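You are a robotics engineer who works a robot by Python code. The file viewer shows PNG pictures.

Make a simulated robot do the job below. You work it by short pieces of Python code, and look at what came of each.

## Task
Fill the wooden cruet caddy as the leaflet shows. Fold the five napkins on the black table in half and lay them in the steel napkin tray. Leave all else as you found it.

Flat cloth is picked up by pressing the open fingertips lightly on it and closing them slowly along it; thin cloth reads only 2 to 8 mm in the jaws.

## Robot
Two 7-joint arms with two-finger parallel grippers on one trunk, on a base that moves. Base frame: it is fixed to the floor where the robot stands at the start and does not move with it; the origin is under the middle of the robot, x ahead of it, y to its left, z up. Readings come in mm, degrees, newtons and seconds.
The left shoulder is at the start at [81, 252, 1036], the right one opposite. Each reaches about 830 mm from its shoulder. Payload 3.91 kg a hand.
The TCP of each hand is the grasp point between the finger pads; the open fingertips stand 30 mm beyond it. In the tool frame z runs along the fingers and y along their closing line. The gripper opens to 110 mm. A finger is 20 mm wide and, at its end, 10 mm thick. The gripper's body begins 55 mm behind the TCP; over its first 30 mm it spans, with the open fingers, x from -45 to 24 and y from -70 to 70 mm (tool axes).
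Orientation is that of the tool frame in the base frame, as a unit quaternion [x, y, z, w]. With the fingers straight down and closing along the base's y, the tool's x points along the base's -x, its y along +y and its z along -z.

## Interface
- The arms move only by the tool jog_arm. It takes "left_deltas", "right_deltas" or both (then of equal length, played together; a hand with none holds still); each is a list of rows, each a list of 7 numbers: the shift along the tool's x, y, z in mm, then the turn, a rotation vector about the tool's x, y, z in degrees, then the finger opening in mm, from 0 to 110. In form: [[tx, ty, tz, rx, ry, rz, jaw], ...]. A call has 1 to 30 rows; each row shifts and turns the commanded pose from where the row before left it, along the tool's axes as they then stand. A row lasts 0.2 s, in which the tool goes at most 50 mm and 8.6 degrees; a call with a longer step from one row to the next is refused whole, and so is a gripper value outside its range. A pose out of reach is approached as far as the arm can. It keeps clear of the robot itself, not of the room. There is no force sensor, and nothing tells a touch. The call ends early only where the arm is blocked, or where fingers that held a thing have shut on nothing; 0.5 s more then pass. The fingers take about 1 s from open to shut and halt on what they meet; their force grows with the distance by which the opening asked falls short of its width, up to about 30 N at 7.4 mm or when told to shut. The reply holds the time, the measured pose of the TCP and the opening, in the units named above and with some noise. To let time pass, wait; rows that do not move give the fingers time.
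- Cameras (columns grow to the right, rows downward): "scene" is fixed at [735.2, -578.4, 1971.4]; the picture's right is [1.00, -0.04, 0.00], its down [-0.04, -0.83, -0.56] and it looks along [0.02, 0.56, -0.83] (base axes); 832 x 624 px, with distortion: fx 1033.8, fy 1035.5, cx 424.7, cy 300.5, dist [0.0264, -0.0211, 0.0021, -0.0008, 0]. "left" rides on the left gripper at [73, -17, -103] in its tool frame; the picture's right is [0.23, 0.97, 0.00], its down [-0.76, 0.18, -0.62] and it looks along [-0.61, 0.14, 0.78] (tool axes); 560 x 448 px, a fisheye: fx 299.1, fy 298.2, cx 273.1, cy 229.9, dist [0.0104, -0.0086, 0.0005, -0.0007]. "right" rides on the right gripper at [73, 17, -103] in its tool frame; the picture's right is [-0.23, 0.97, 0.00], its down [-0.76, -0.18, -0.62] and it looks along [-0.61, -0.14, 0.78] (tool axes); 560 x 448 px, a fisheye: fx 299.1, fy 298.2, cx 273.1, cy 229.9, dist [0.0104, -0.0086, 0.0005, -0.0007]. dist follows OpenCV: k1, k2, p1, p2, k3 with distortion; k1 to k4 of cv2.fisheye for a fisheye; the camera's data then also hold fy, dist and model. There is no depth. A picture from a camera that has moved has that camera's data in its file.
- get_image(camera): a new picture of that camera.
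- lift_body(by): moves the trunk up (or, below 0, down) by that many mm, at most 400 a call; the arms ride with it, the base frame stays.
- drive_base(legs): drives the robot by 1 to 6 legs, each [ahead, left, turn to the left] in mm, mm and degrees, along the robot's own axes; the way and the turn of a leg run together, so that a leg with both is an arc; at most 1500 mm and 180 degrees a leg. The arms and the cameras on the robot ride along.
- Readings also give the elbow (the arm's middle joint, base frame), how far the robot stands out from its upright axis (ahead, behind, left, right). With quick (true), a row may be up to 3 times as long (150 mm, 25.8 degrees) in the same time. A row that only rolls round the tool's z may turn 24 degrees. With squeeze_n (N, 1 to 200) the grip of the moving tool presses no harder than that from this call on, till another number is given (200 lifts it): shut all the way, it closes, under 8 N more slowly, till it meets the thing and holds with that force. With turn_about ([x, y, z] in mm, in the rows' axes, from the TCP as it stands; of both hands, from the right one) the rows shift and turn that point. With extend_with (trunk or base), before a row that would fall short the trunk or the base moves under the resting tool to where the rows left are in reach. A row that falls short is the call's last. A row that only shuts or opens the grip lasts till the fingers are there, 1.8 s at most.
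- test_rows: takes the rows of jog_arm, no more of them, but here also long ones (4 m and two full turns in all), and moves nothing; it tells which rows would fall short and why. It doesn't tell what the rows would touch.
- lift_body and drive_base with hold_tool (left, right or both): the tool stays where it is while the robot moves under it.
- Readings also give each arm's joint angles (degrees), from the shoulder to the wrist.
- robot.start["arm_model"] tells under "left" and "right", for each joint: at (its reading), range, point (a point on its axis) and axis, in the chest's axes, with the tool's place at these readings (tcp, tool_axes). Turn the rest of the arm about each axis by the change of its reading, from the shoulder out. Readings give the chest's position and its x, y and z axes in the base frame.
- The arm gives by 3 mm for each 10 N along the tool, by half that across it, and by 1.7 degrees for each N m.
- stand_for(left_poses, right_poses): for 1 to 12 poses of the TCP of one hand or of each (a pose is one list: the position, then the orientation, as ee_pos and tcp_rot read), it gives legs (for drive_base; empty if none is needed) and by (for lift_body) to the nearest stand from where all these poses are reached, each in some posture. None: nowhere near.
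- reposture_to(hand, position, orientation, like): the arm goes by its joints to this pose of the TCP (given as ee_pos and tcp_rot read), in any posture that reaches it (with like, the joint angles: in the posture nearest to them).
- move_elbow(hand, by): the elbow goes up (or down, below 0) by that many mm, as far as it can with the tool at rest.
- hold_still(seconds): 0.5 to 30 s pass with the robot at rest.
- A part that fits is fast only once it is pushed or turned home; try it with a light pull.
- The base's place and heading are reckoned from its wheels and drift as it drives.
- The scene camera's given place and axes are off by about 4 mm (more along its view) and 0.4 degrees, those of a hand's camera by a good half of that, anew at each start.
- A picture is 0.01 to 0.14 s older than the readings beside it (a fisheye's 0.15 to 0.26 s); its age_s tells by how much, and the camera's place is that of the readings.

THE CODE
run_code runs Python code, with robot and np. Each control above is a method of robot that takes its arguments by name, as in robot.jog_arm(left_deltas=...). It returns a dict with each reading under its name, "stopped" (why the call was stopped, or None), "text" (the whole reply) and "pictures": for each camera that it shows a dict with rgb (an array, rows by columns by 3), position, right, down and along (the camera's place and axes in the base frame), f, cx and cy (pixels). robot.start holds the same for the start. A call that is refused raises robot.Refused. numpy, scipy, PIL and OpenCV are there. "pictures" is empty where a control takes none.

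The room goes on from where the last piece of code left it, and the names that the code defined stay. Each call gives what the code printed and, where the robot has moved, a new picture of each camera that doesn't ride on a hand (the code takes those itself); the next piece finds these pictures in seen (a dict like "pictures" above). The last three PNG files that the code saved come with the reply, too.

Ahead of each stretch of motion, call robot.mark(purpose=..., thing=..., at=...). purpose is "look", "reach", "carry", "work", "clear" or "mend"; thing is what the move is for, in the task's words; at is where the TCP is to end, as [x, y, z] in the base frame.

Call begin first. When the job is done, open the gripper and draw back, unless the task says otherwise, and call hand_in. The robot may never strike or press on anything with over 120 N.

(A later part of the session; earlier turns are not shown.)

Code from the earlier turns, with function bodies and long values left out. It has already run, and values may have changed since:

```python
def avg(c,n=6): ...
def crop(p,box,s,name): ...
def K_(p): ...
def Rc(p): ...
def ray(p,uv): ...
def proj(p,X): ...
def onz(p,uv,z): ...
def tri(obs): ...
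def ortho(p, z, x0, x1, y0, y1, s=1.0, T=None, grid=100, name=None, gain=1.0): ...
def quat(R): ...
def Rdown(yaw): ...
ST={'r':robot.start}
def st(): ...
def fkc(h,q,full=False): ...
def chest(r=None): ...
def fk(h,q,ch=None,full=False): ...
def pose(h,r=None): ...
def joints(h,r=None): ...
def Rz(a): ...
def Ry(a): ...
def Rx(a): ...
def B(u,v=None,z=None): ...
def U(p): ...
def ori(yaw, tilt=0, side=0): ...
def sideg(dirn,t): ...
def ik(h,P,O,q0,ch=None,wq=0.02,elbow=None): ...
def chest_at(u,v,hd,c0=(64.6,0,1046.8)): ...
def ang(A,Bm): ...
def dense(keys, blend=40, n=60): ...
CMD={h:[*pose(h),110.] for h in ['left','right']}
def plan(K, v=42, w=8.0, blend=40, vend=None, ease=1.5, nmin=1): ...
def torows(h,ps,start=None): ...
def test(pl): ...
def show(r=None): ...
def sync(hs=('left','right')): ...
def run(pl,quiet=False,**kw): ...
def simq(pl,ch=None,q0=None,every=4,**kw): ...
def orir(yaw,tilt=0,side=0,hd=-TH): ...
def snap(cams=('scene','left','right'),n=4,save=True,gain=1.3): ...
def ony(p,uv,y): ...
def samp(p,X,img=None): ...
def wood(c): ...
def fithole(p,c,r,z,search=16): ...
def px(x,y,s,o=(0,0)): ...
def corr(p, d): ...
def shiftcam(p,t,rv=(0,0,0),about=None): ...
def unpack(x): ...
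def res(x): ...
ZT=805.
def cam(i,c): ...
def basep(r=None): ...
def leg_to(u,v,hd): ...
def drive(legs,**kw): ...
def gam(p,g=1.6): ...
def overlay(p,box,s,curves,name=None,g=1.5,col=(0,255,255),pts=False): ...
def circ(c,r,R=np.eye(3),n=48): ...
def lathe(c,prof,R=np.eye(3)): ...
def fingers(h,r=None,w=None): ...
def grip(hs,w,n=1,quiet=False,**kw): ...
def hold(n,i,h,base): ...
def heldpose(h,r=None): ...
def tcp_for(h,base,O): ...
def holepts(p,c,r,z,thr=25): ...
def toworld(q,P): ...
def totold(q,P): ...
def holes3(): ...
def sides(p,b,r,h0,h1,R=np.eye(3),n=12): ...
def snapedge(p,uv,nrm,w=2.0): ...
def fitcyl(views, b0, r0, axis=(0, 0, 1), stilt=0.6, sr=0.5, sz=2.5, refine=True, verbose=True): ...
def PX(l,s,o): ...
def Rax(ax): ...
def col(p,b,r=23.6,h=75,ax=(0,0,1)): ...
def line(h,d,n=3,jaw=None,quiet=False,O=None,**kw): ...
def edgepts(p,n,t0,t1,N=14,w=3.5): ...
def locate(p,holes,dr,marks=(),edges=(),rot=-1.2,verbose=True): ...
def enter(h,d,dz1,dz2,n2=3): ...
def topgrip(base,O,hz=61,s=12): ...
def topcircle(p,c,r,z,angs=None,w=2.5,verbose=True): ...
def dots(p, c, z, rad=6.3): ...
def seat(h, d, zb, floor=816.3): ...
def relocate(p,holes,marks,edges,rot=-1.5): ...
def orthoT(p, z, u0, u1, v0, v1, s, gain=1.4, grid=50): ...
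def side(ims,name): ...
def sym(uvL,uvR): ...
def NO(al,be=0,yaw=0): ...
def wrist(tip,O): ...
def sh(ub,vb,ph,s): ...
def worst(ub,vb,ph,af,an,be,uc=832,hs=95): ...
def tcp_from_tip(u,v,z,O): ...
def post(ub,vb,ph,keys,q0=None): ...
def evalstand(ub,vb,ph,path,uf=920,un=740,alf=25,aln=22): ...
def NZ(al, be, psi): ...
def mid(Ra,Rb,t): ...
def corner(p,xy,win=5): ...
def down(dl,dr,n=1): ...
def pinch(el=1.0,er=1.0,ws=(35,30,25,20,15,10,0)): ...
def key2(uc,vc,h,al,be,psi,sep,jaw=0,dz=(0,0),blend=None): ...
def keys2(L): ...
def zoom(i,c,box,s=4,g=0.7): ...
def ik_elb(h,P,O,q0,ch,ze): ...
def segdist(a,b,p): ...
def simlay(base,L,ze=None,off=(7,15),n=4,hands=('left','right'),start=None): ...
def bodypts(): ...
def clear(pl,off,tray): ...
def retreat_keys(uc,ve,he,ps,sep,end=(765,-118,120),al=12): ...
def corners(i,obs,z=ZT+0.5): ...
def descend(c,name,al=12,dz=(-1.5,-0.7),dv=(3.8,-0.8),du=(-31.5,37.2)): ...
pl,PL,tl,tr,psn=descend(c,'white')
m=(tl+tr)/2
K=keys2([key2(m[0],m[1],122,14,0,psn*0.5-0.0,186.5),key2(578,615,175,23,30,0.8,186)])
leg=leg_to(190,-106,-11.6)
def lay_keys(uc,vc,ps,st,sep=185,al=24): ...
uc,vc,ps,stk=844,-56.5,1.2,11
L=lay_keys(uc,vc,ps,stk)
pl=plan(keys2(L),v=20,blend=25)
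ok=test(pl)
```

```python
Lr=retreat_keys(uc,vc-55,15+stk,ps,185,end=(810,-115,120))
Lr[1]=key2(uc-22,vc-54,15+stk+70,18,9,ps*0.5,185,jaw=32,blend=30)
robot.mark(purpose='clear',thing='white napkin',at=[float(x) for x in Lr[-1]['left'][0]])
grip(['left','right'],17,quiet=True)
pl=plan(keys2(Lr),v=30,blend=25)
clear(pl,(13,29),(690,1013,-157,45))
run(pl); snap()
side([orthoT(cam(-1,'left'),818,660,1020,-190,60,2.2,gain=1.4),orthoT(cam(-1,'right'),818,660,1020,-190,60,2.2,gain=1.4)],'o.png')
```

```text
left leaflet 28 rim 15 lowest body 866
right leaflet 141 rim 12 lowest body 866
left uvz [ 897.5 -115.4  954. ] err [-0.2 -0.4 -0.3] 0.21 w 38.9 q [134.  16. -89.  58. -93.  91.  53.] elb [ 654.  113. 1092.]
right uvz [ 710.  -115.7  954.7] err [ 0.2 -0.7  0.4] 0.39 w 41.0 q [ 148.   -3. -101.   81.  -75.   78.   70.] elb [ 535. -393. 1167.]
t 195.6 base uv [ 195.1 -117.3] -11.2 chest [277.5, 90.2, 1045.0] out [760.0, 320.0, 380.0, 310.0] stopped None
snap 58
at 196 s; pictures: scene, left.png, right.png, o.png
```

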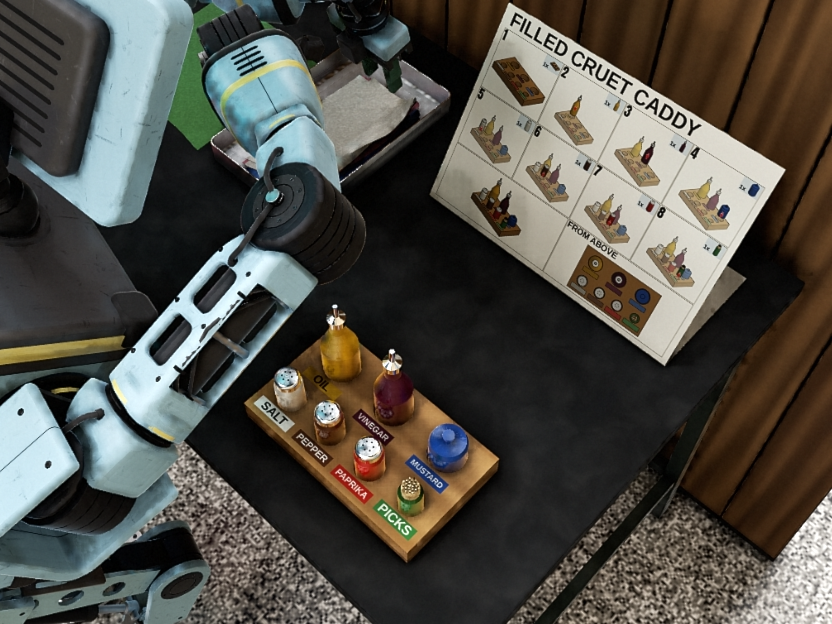

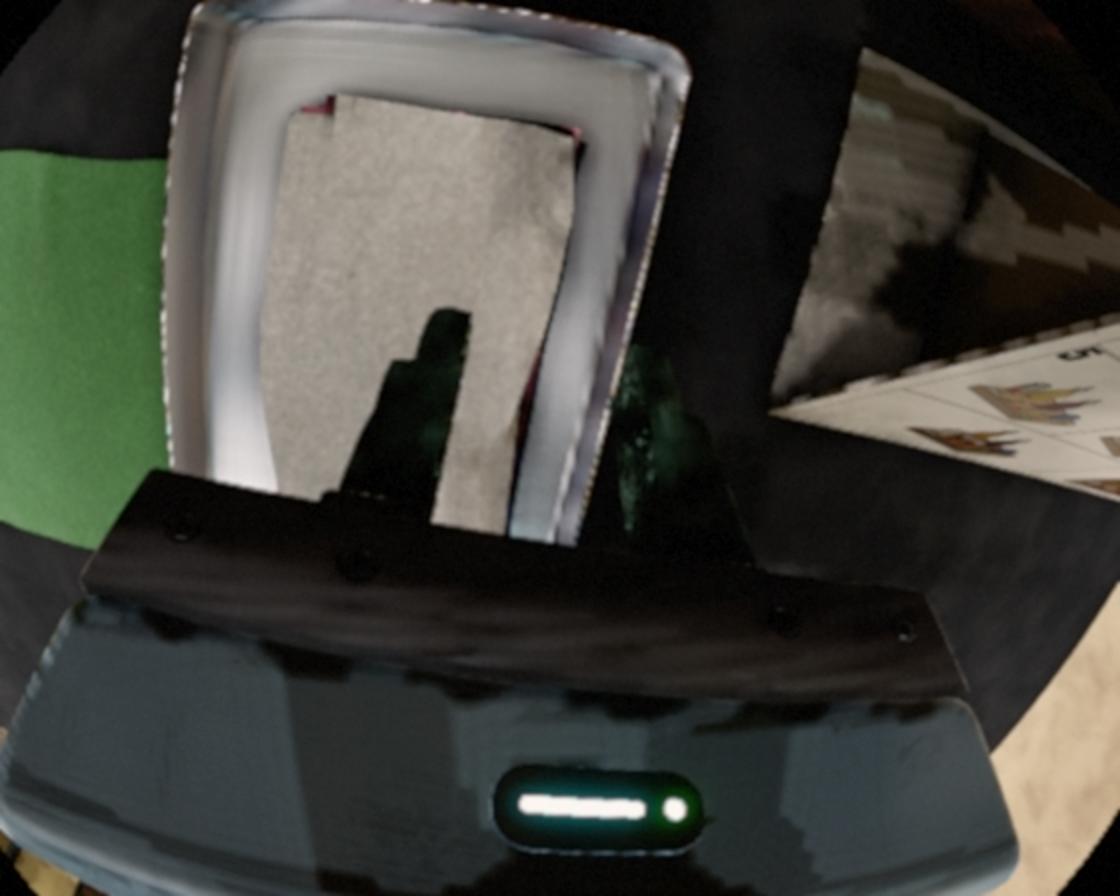

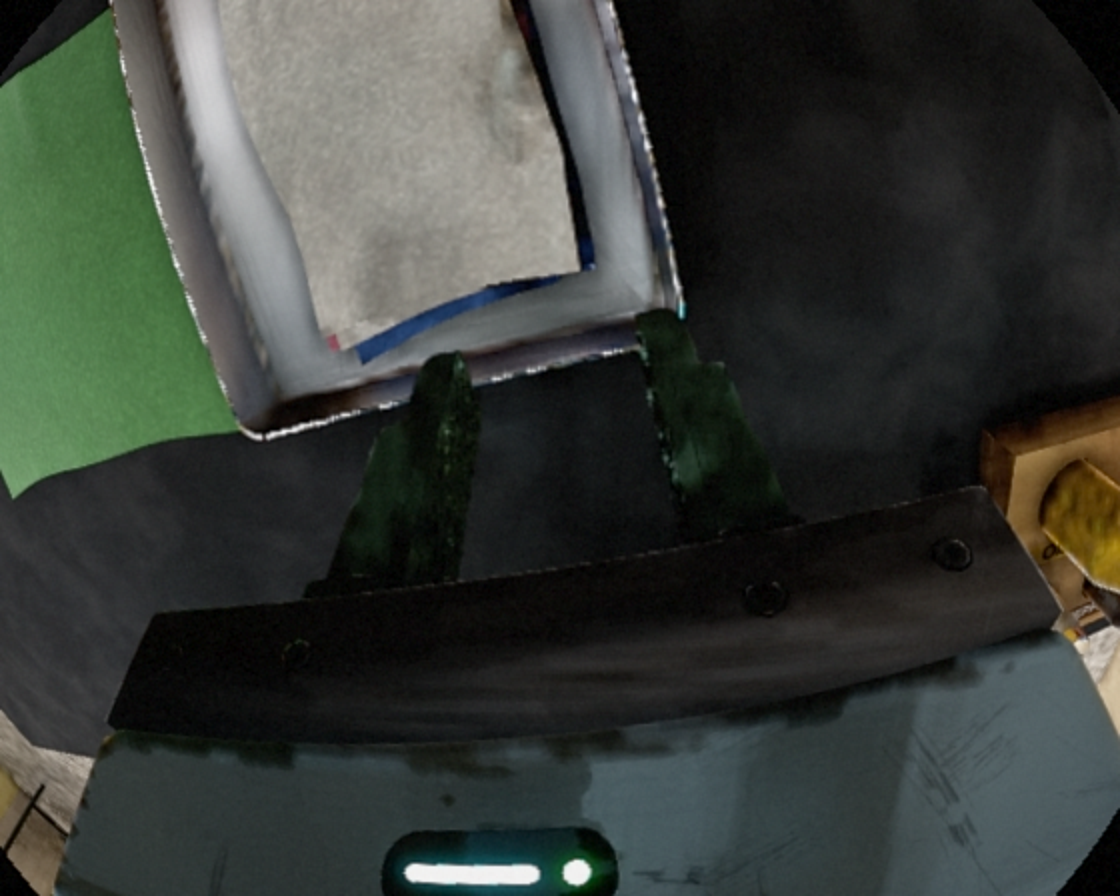

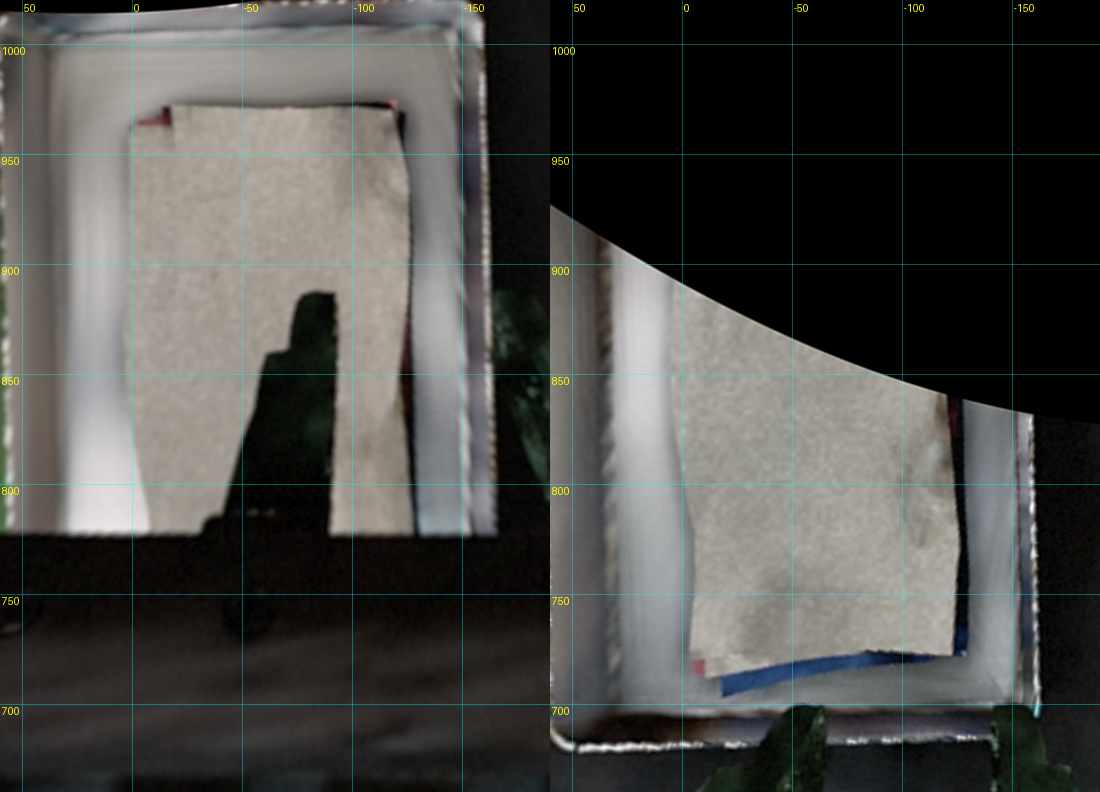

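```python
corners(56,{'right':[(391,437),(683,423)]})
leg=leg_to(190,195,-11.5); print(leg)
robot.mark(purpose='reach',thing='green napkin',at=[float(x) for x in B(905,197,835)])
drive([leg])
snap()
```

```text
right [680.1 321.2 805.5] [683.5  68.8 805.5] mid [681.8 195.  805.5] len 252.4 psi 0.76
[-66.5, 305.1, -0.3]
left uvz [893.2 198.9 954. ] err [0. 0. 0.] 0.0 w 38.9 q [134.  16. -89.  58. -94.  91.  53.] elb [ 651.  429. 1092.]
right uvz [705.6 199.4 954.6] err [0. 0. 0.] 0.0 w 41.0 q [ 148.   -3. -101.   81.  -75.   78.   70.] elb [ 528.  -76. 1167.]
t 199.0 base uv [190.6 202.5] -11.3 chest [50.6, 312.3, 1045.2] out [760.0, 320.0, 380.0, 310.0] stopped None
snap 59
at 199 s; pictures: scene, left.png, right.png
```

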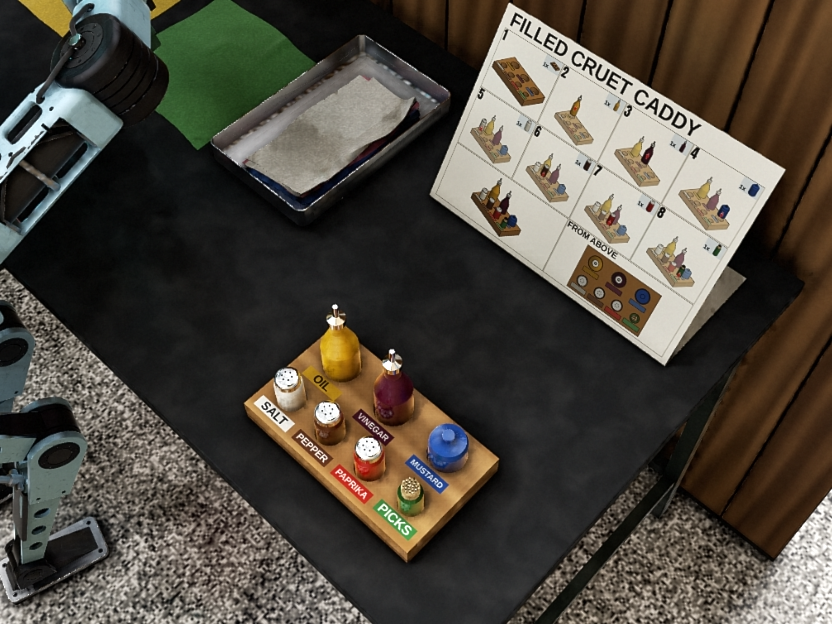

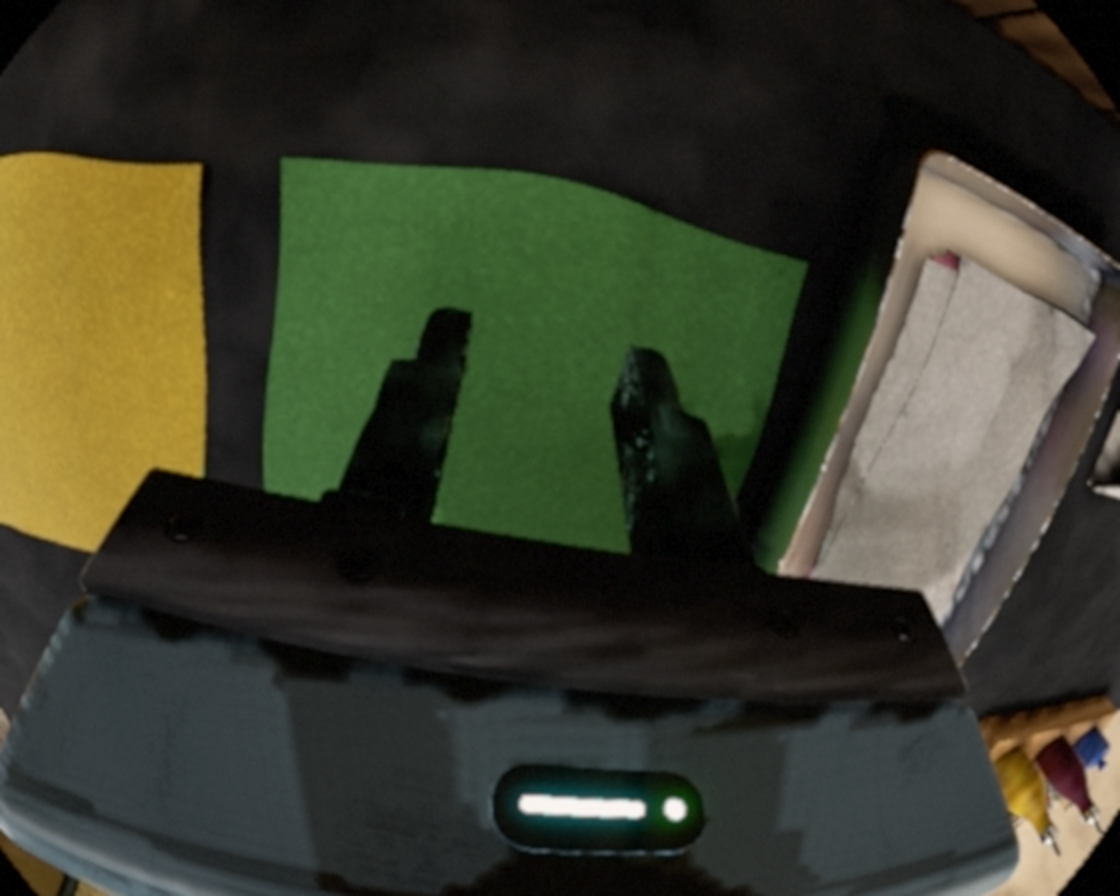

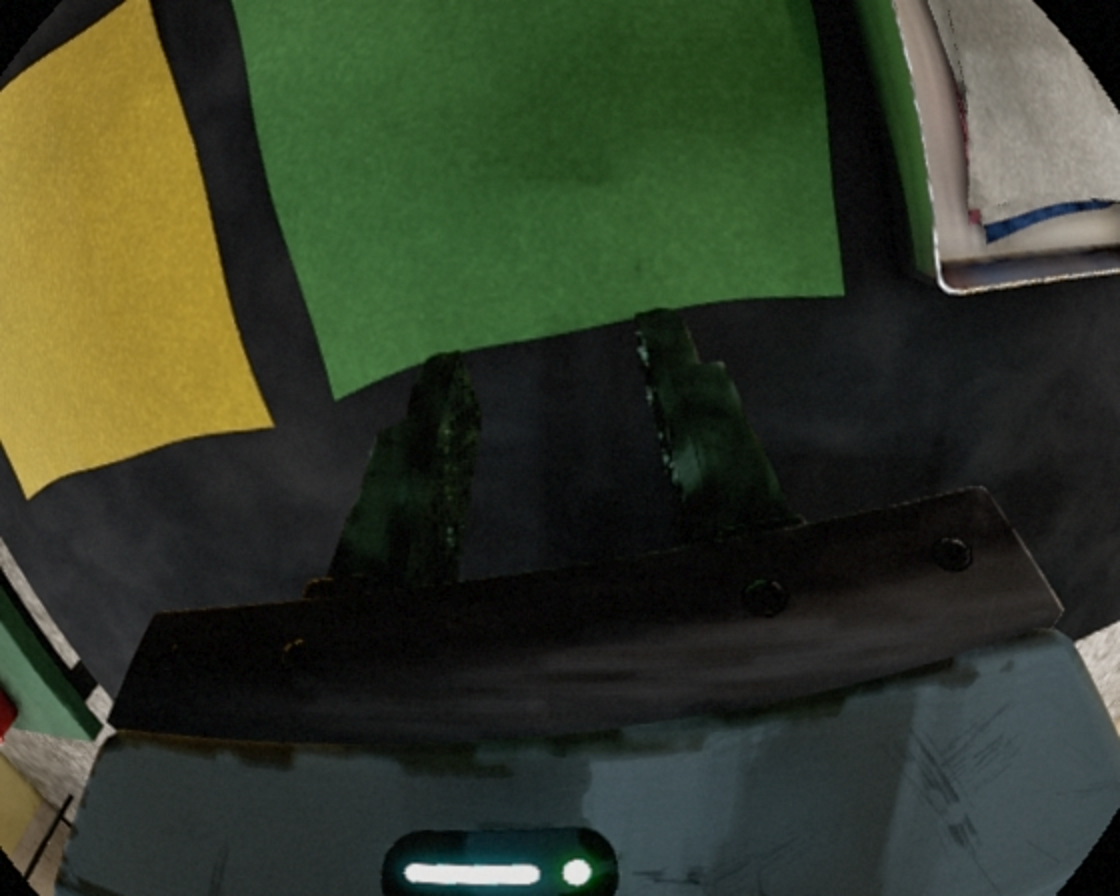

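```python
c=corners(59,{'left':[(282,157),(808,262)],'right':[(335,401),(844,294)]})
pl,PL,tl,tr,psn=descend(c,'green',dv=(1.8,-1.7))
if test(pl):
    robot.mark(purpose='reach',thing='green napkin',at=[float(x) for x in PL])
    run(pl); snap()
```

```text
left [938.5 321.5 805.5] [941.4  72.3 805.5] mid [939.9 196.9 805.5] len 249.2 psi 0.66
right [682.6 322.8 805.5] [685.5  74.  805.5] mid [684.  198.4 805.5] len 248.8 psi 0.68
tips [908.4 198.3] [721.2 197.1] psi 0.67
7 rows: every row is in reach
left uvz [902.1 199.2 834.9] err [-0.1  1.   2.1] 0.36 w 38.9 q [124.  16. -92.  58. -99.  81.  56.] elb [ 656.  428. 1031.]
right uvz [715.3 198.3 836.2] err [0.3 1.2 2.6] 0.54 w 38.5 q [ 138.   -5. -109.   82.  -85.   68.   74.] elb [ 548.  -72. 1104.]
t 200.9 base uv [190.5 202.9] -11.3 chest [49.4, 312.1, 1045.2] out [760.0, 320.0, 380.0, 310.0] stopped None
snap 60
at 201 s; pictures: scene, left.png, right.png
```

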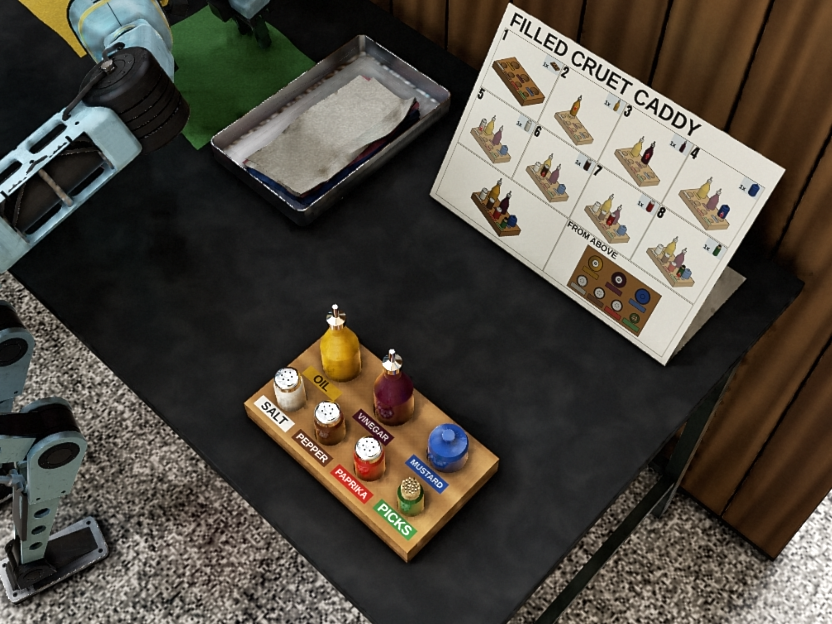

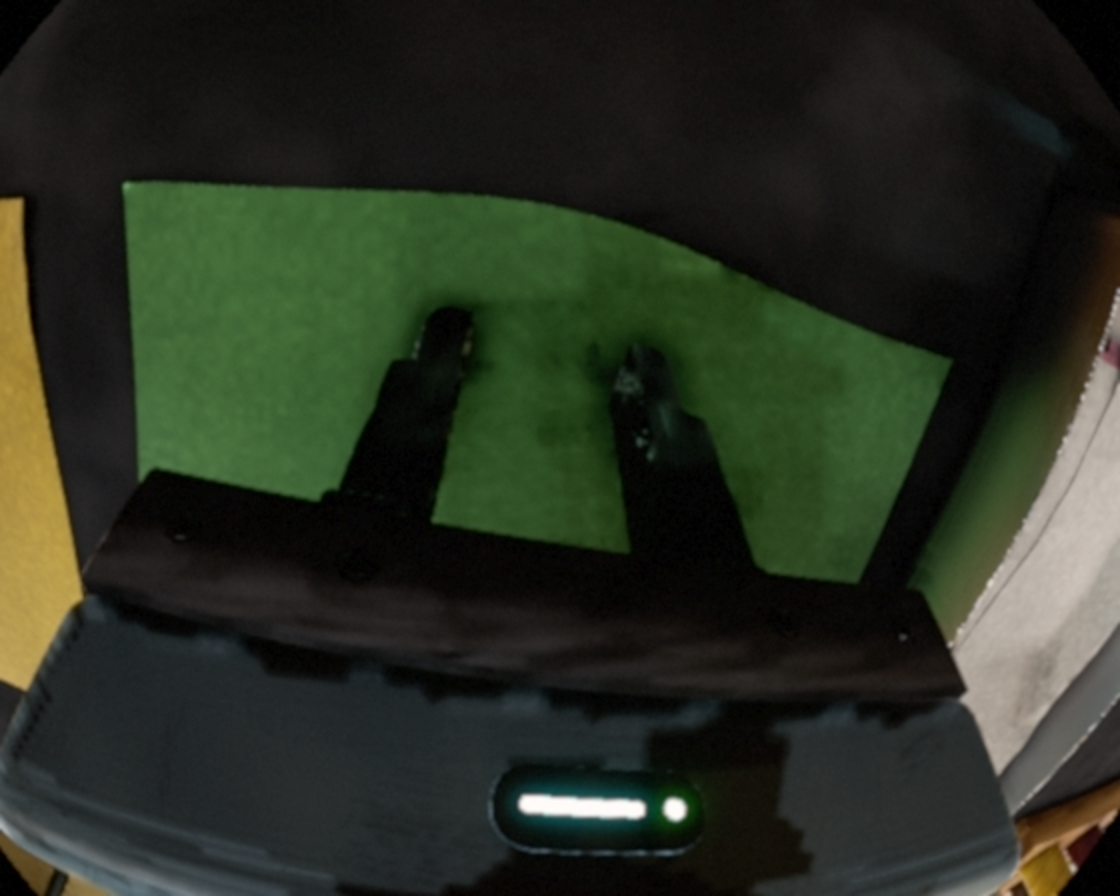

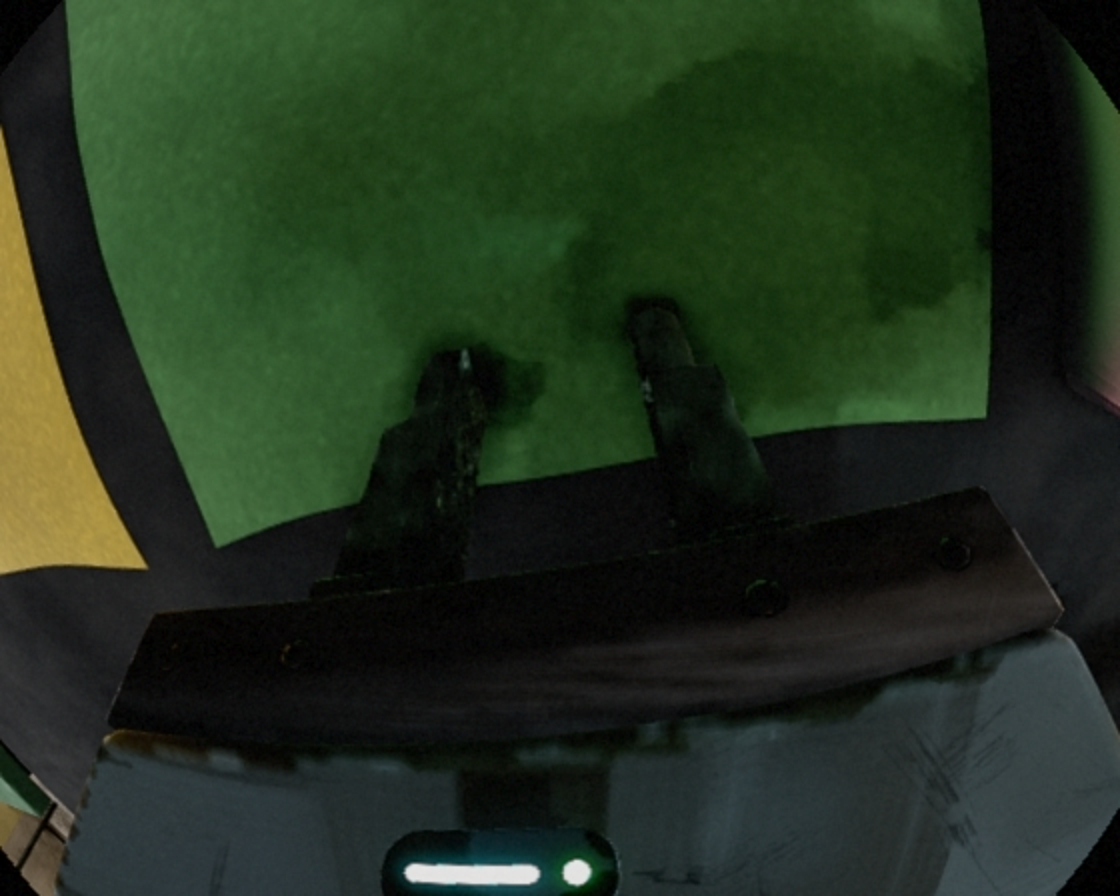

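```python
robot.mark(purpose='work',thing='green napkin',at=[float(x) for x in CMD['left'][0]])
pinch(0,0,ws=(34,29,24,19,14,9,0))
snap(save=False)
side([orthoT(cam(i,c_),ZT,640,980,35,365,1.4,gain=1.8) for i,c_ in ((60,'left'),(61,'left'),(60,'right'),(61,'right'))],'o.png')
side([zoom(61,'left',(40,40,520,330),2,0.7),zoom(61,'right',(40,0,520,290),2,0.7)],'z.png')
```

```text
left uvz [901.8 198.2 834.7] err [-0.4 -0.   1.9] 0.45 w 1.8 q [124.  16. -92.  58. -99.  81.  56.] elb [ 656.  428. 1031.]
right uvz [715.2 197.8 836.1] err [0.2 0.7 2.5] 0.46 w 1.8 q [ 138.   -5. -109.   82.  -85.   68.   74.] elb [ 548.  -72. 1105.]
t 204.1 base uv [190.4 202.8] -11.3 chest [49.5, 312.0, 1045.1] out [760.0, 320.0, 380.0, 310.0] stopped None
snap 61
at 204 s; pictures: scene, o.png, z.png
```

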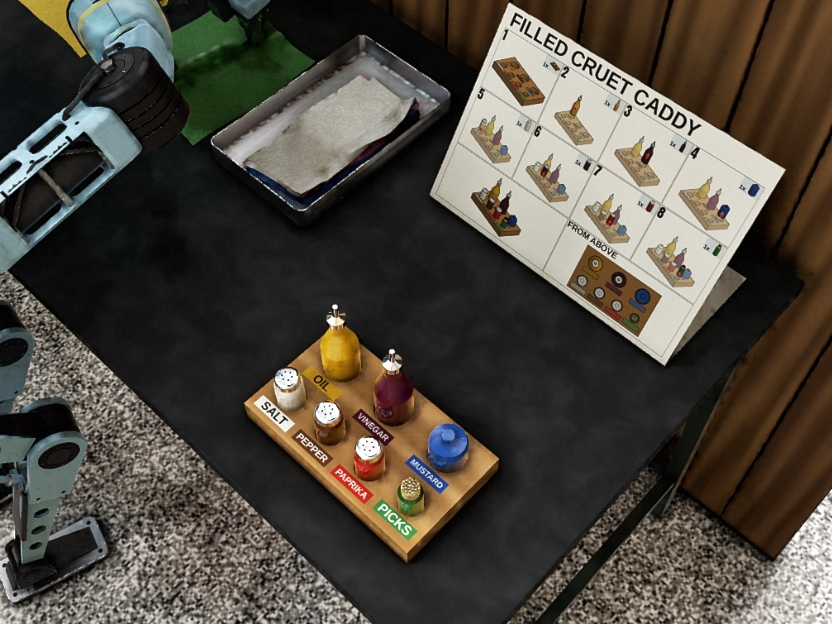

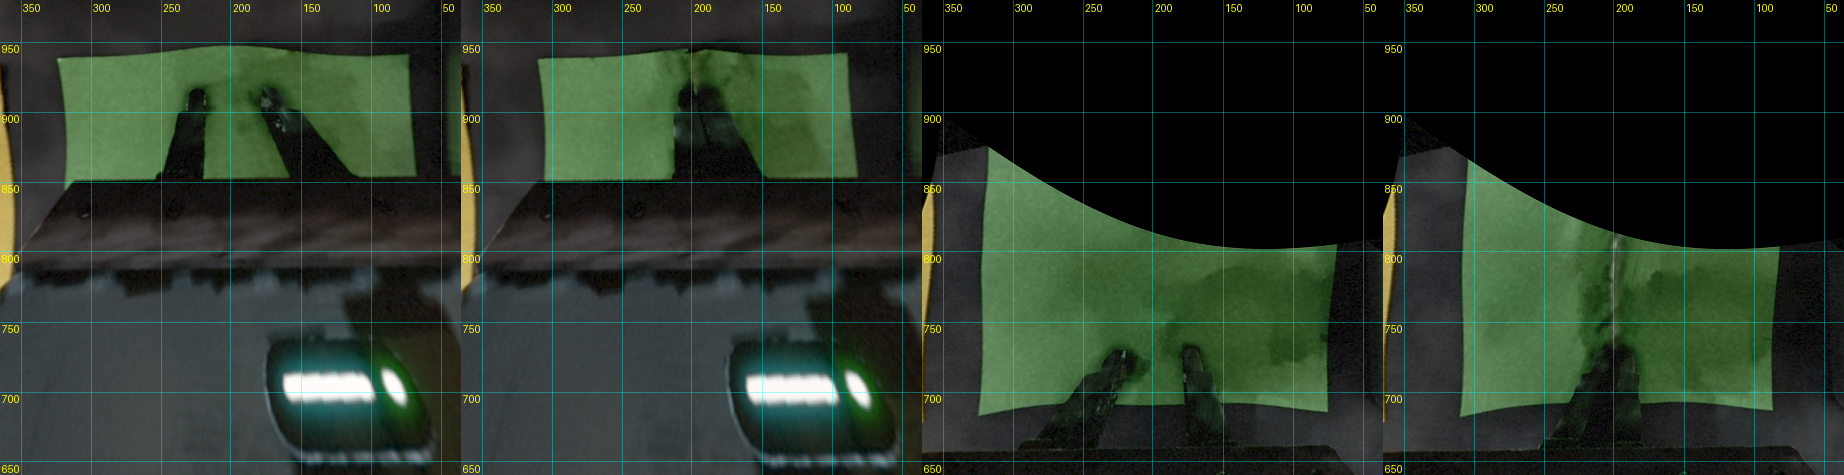

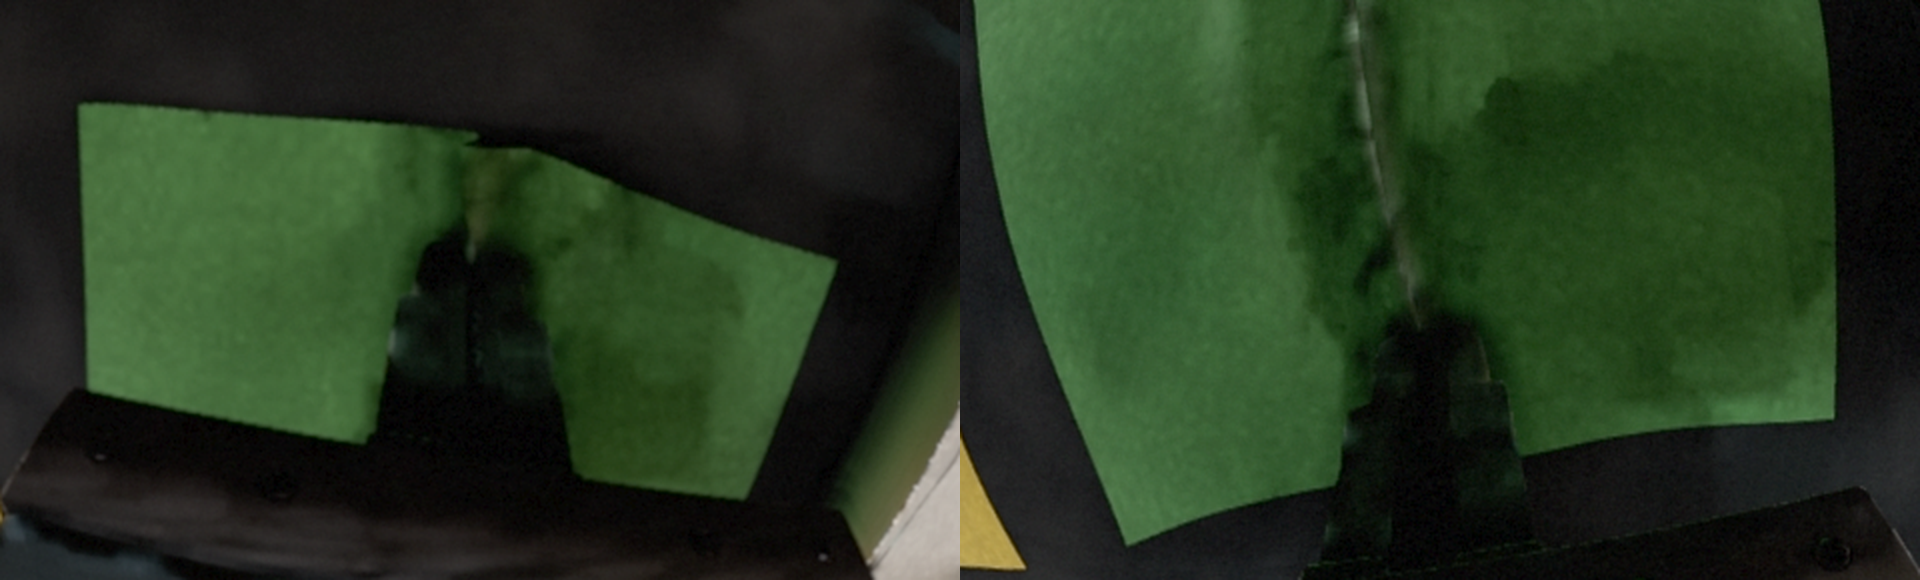

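```python
m=(tl+tr)/2
K=keys2([key2(m[0],m[1],122,15,0,0.5,186.5),key2(836,325,178,23,30,1.2,186)])
pl=plan(K,v=28,blend=50)
if test(pl):
    robot.mark(purpose='work',thing='green napkin',at=[float(x) for x in K['left'][-1][0]])
    run(pl)
    snap()
```

```text
11 rows: every row is in reach
left uvz [ 917.8  313.6 1006.5] err [ 0.2  0.7 -0.4] 0.45 w 1.8 q [ 142.   20. -101.   64. -109.  102.   44.] elb [ 641.  454. 1130.]
right uvz [ 731.5  310.3 1006.9] err [-0.1  1.3 -0. ] 0.33 w 1.8 q [144.  -6. -93.  77. -84.  56.  81.] elb [ 536.  -60. 1149.]
t 207.3 base uv [190.4 202.8] -11.3 chest [49.9, 312.5, 1045.3] out [750.0, 320.0, 410.0, 310.0] stopped None
snap 62
at 208 s; pictures: scene, left.png, right.png
```

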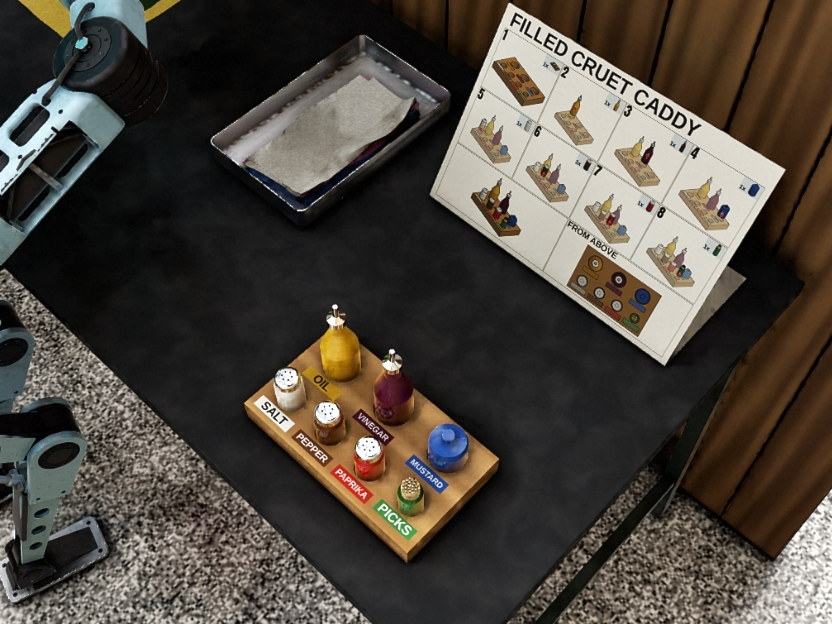

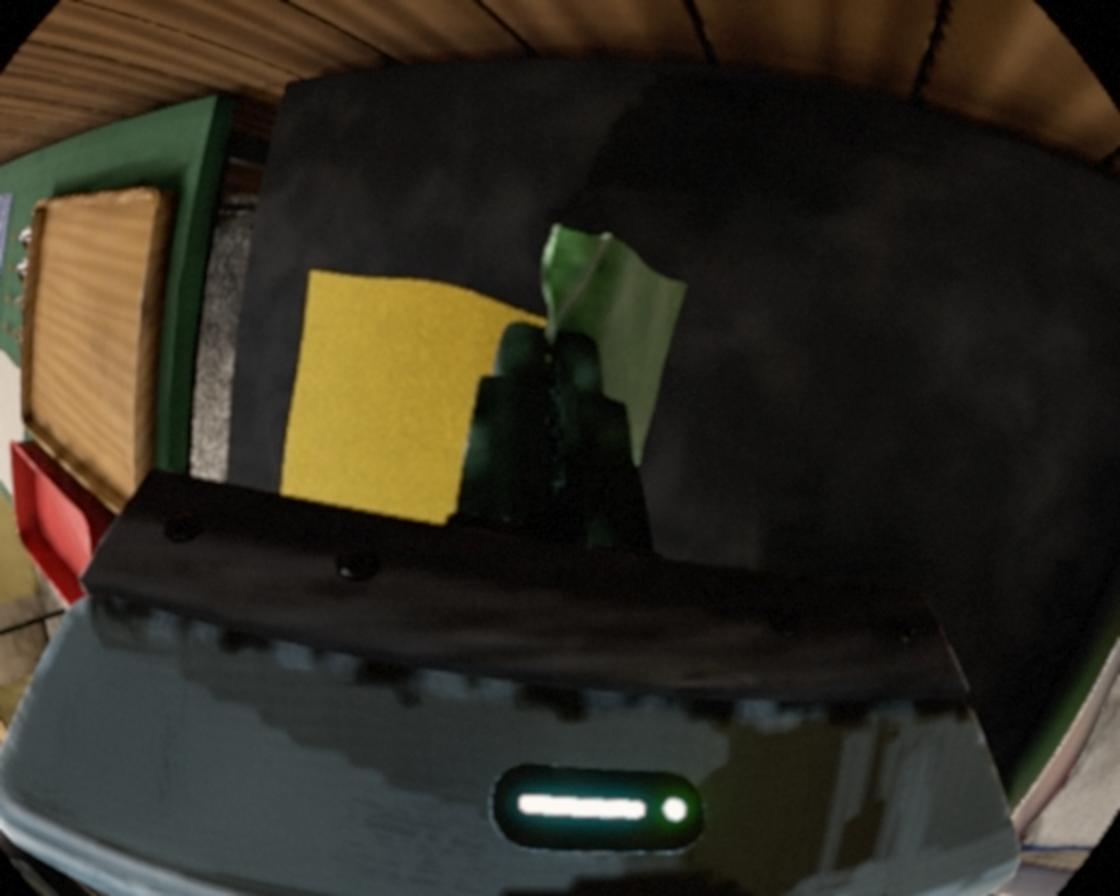

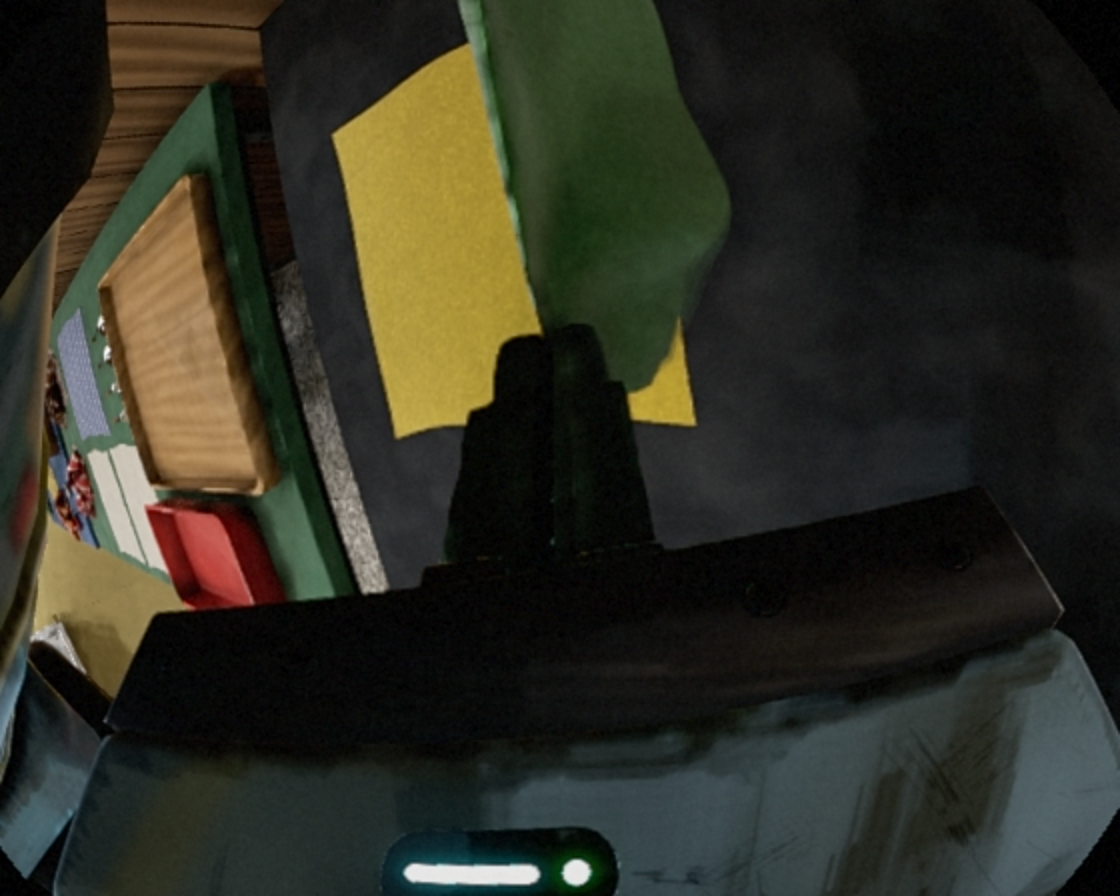

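```python
robot.mark(purpose='carry',thing='green napkin',at=[float(x) for x in key2(844,-112,31,24,22,1,185)['left'][0]])
r=robot.move_elbow(hand='right',by=40); ST['r']=r
leg=leg_to(193,-99,-11.4); print(leg)
drive([leg])
snap()
side([orthoT(cam(-1,'left'),842,640,1040,-230,110,1.8),orthoT(cam(-1,'right'),842,640,1040,-230,110,1.8)],'o.png')
```

```text
[61.9, -295.4, -0.1]
left uvz [ 918.9    8.5 1006.4] err [0. 0. 0.] 0.0 w 1.8 q [ 142.   20. -101.   64. -109.  102.   44.] elb [ 643.  149. 1130.]
right uvz [ 732.8    5.5 1006.4] err [0. 0. 0.] 0.0 w 1.8 q [ 153.   -7. -103.   77.  -71.   47.   78.] elb [ 518. -355. 1188.]
t 212.4 base uv [ 192.6 -102.8] -11.6 chest [264.4, 97.9, 1045.0] out [750.0, 320.0, 410.0, 310.0] stopped None
snap 63
at 213 s; pictures: scene, left.png, right.png, o.png
```

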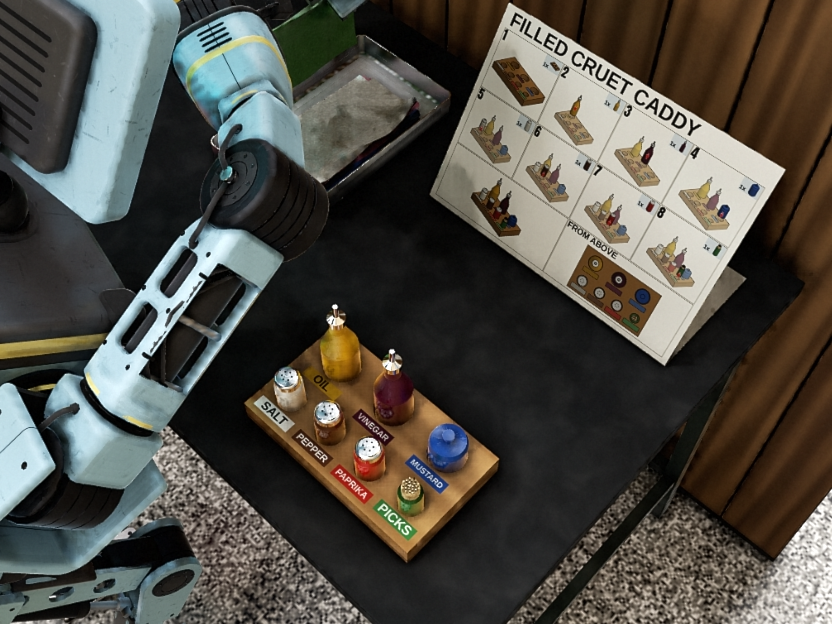

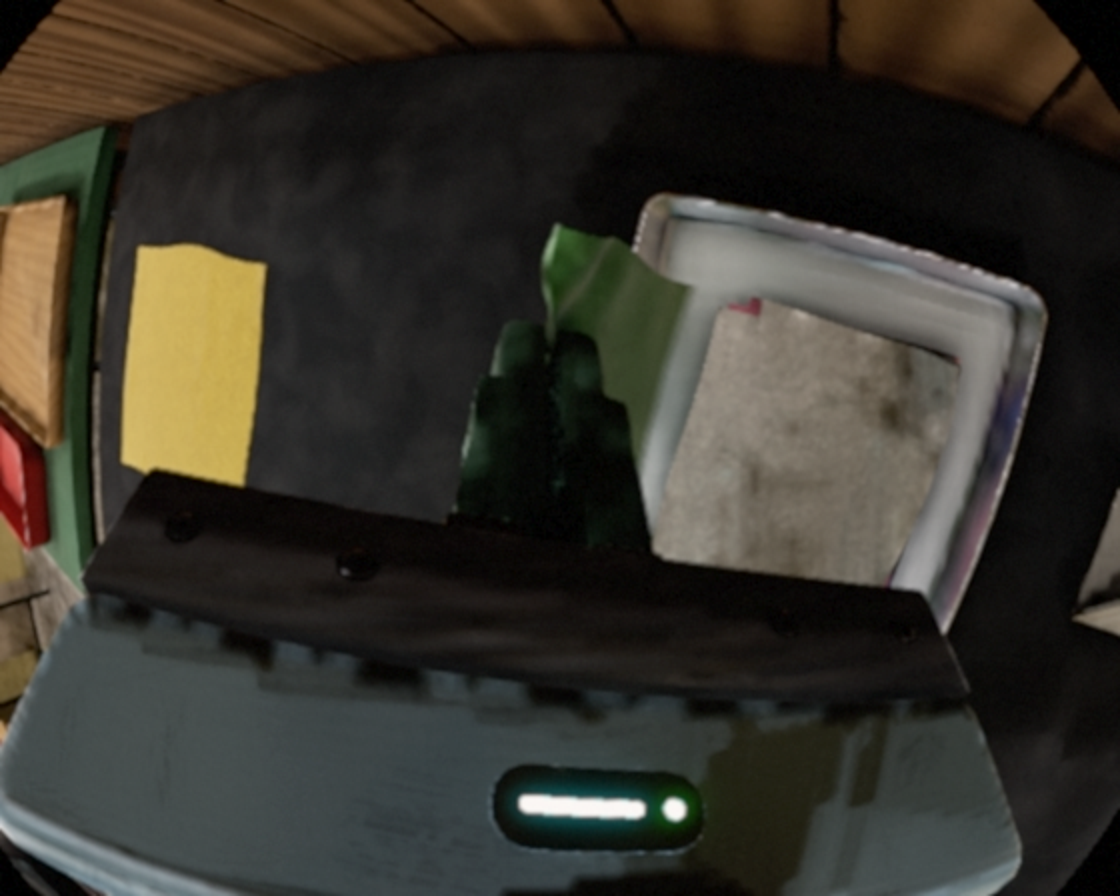

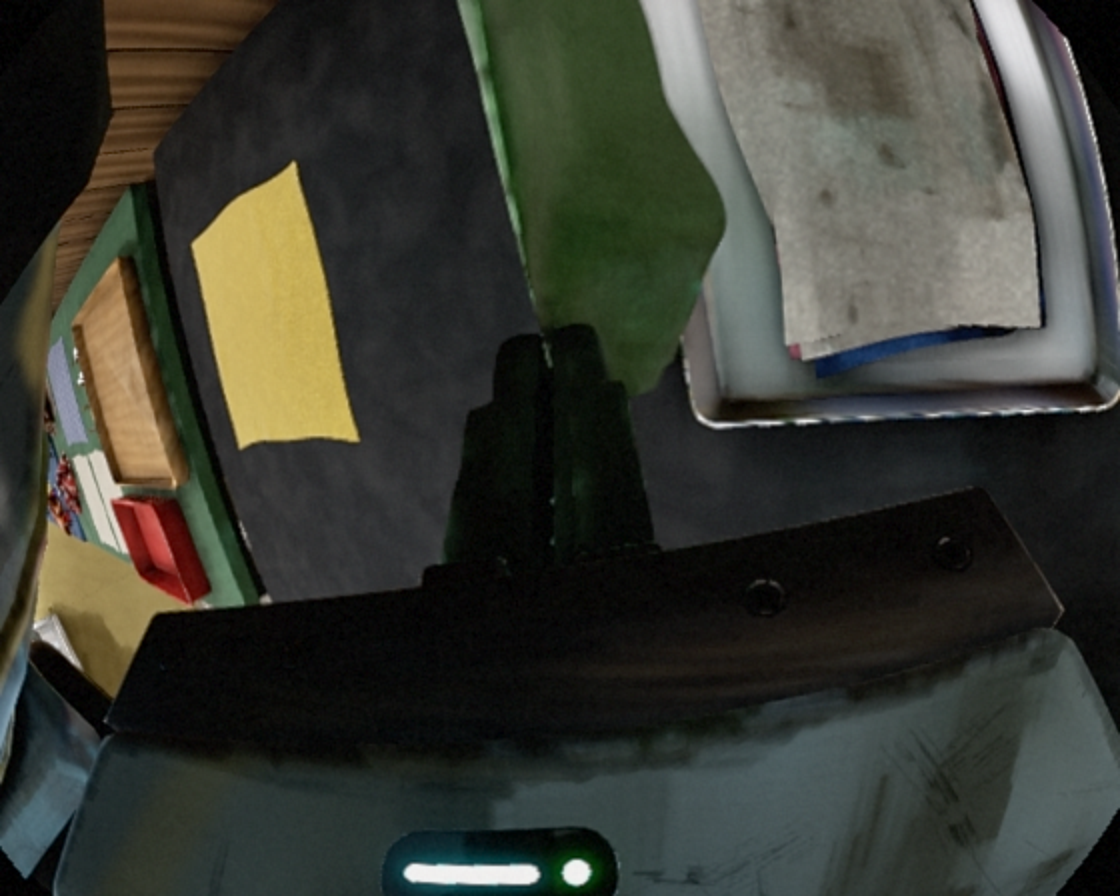

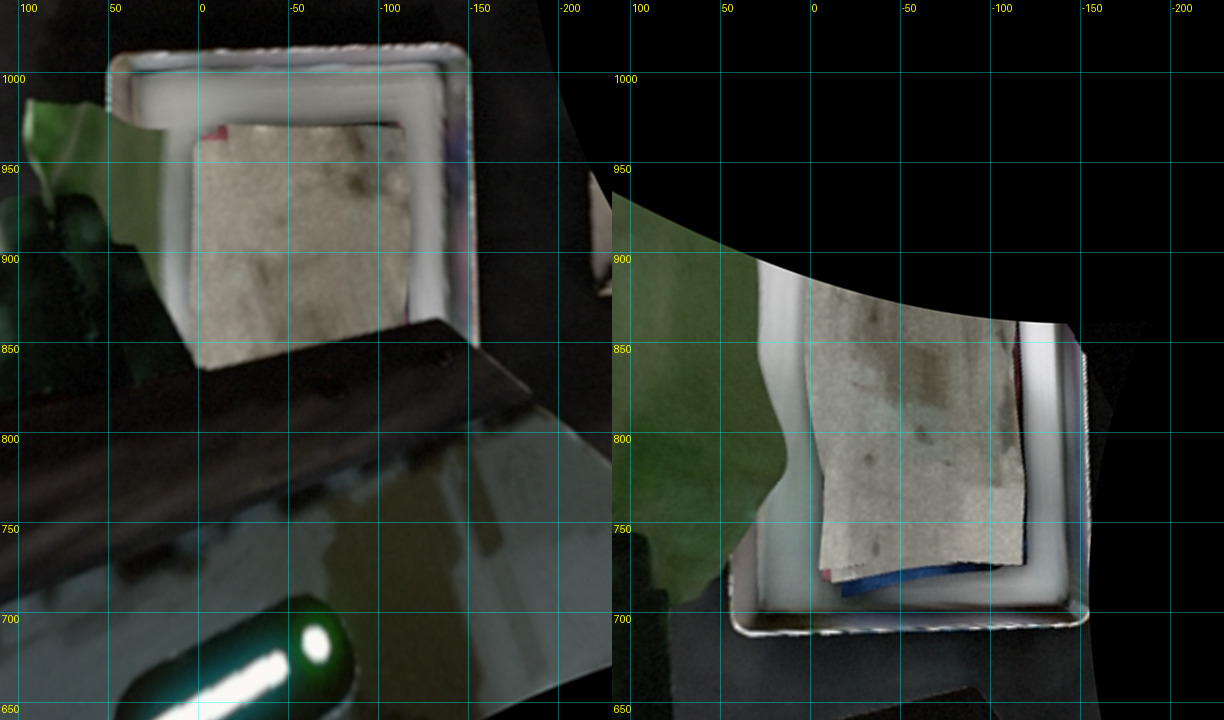

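```python
def hz(o1,o2,off=(0,0)):
    (i,c1,a),(j,c2,b)=o1,o2
    f=lambda c_,a:np.array(a,float) if c_=='scene' else np.array([a[0]/2-.25,a[1]/2-.25])
    best=min((np.linalg.norm(np.ravel(U(onz(cam(i,c1),f(c1,a),z)))[:2]-np.array(off)-np.ravel(U(onz(cam(j,c2),f(c2,b),z)))[:2]),z) for z in np.arange(800,860,0.25))
    print(np.round(best,1))
hz((57,'left',(611,231)),(58,'left',(581,129)))
hz((57,'right',(378,516)),(58,'right',(362,364)))
hz((57,'right',(657,455)),(58,'right',(595,268)))
side([zoom(62,'scene',(220,60,440,220),6,0.7)],'z.png')
```

```text
[  0.3 829.5]
[  0.4 805.5]
[  0.5 806.2]
at 213 s; pictures: z.png
```

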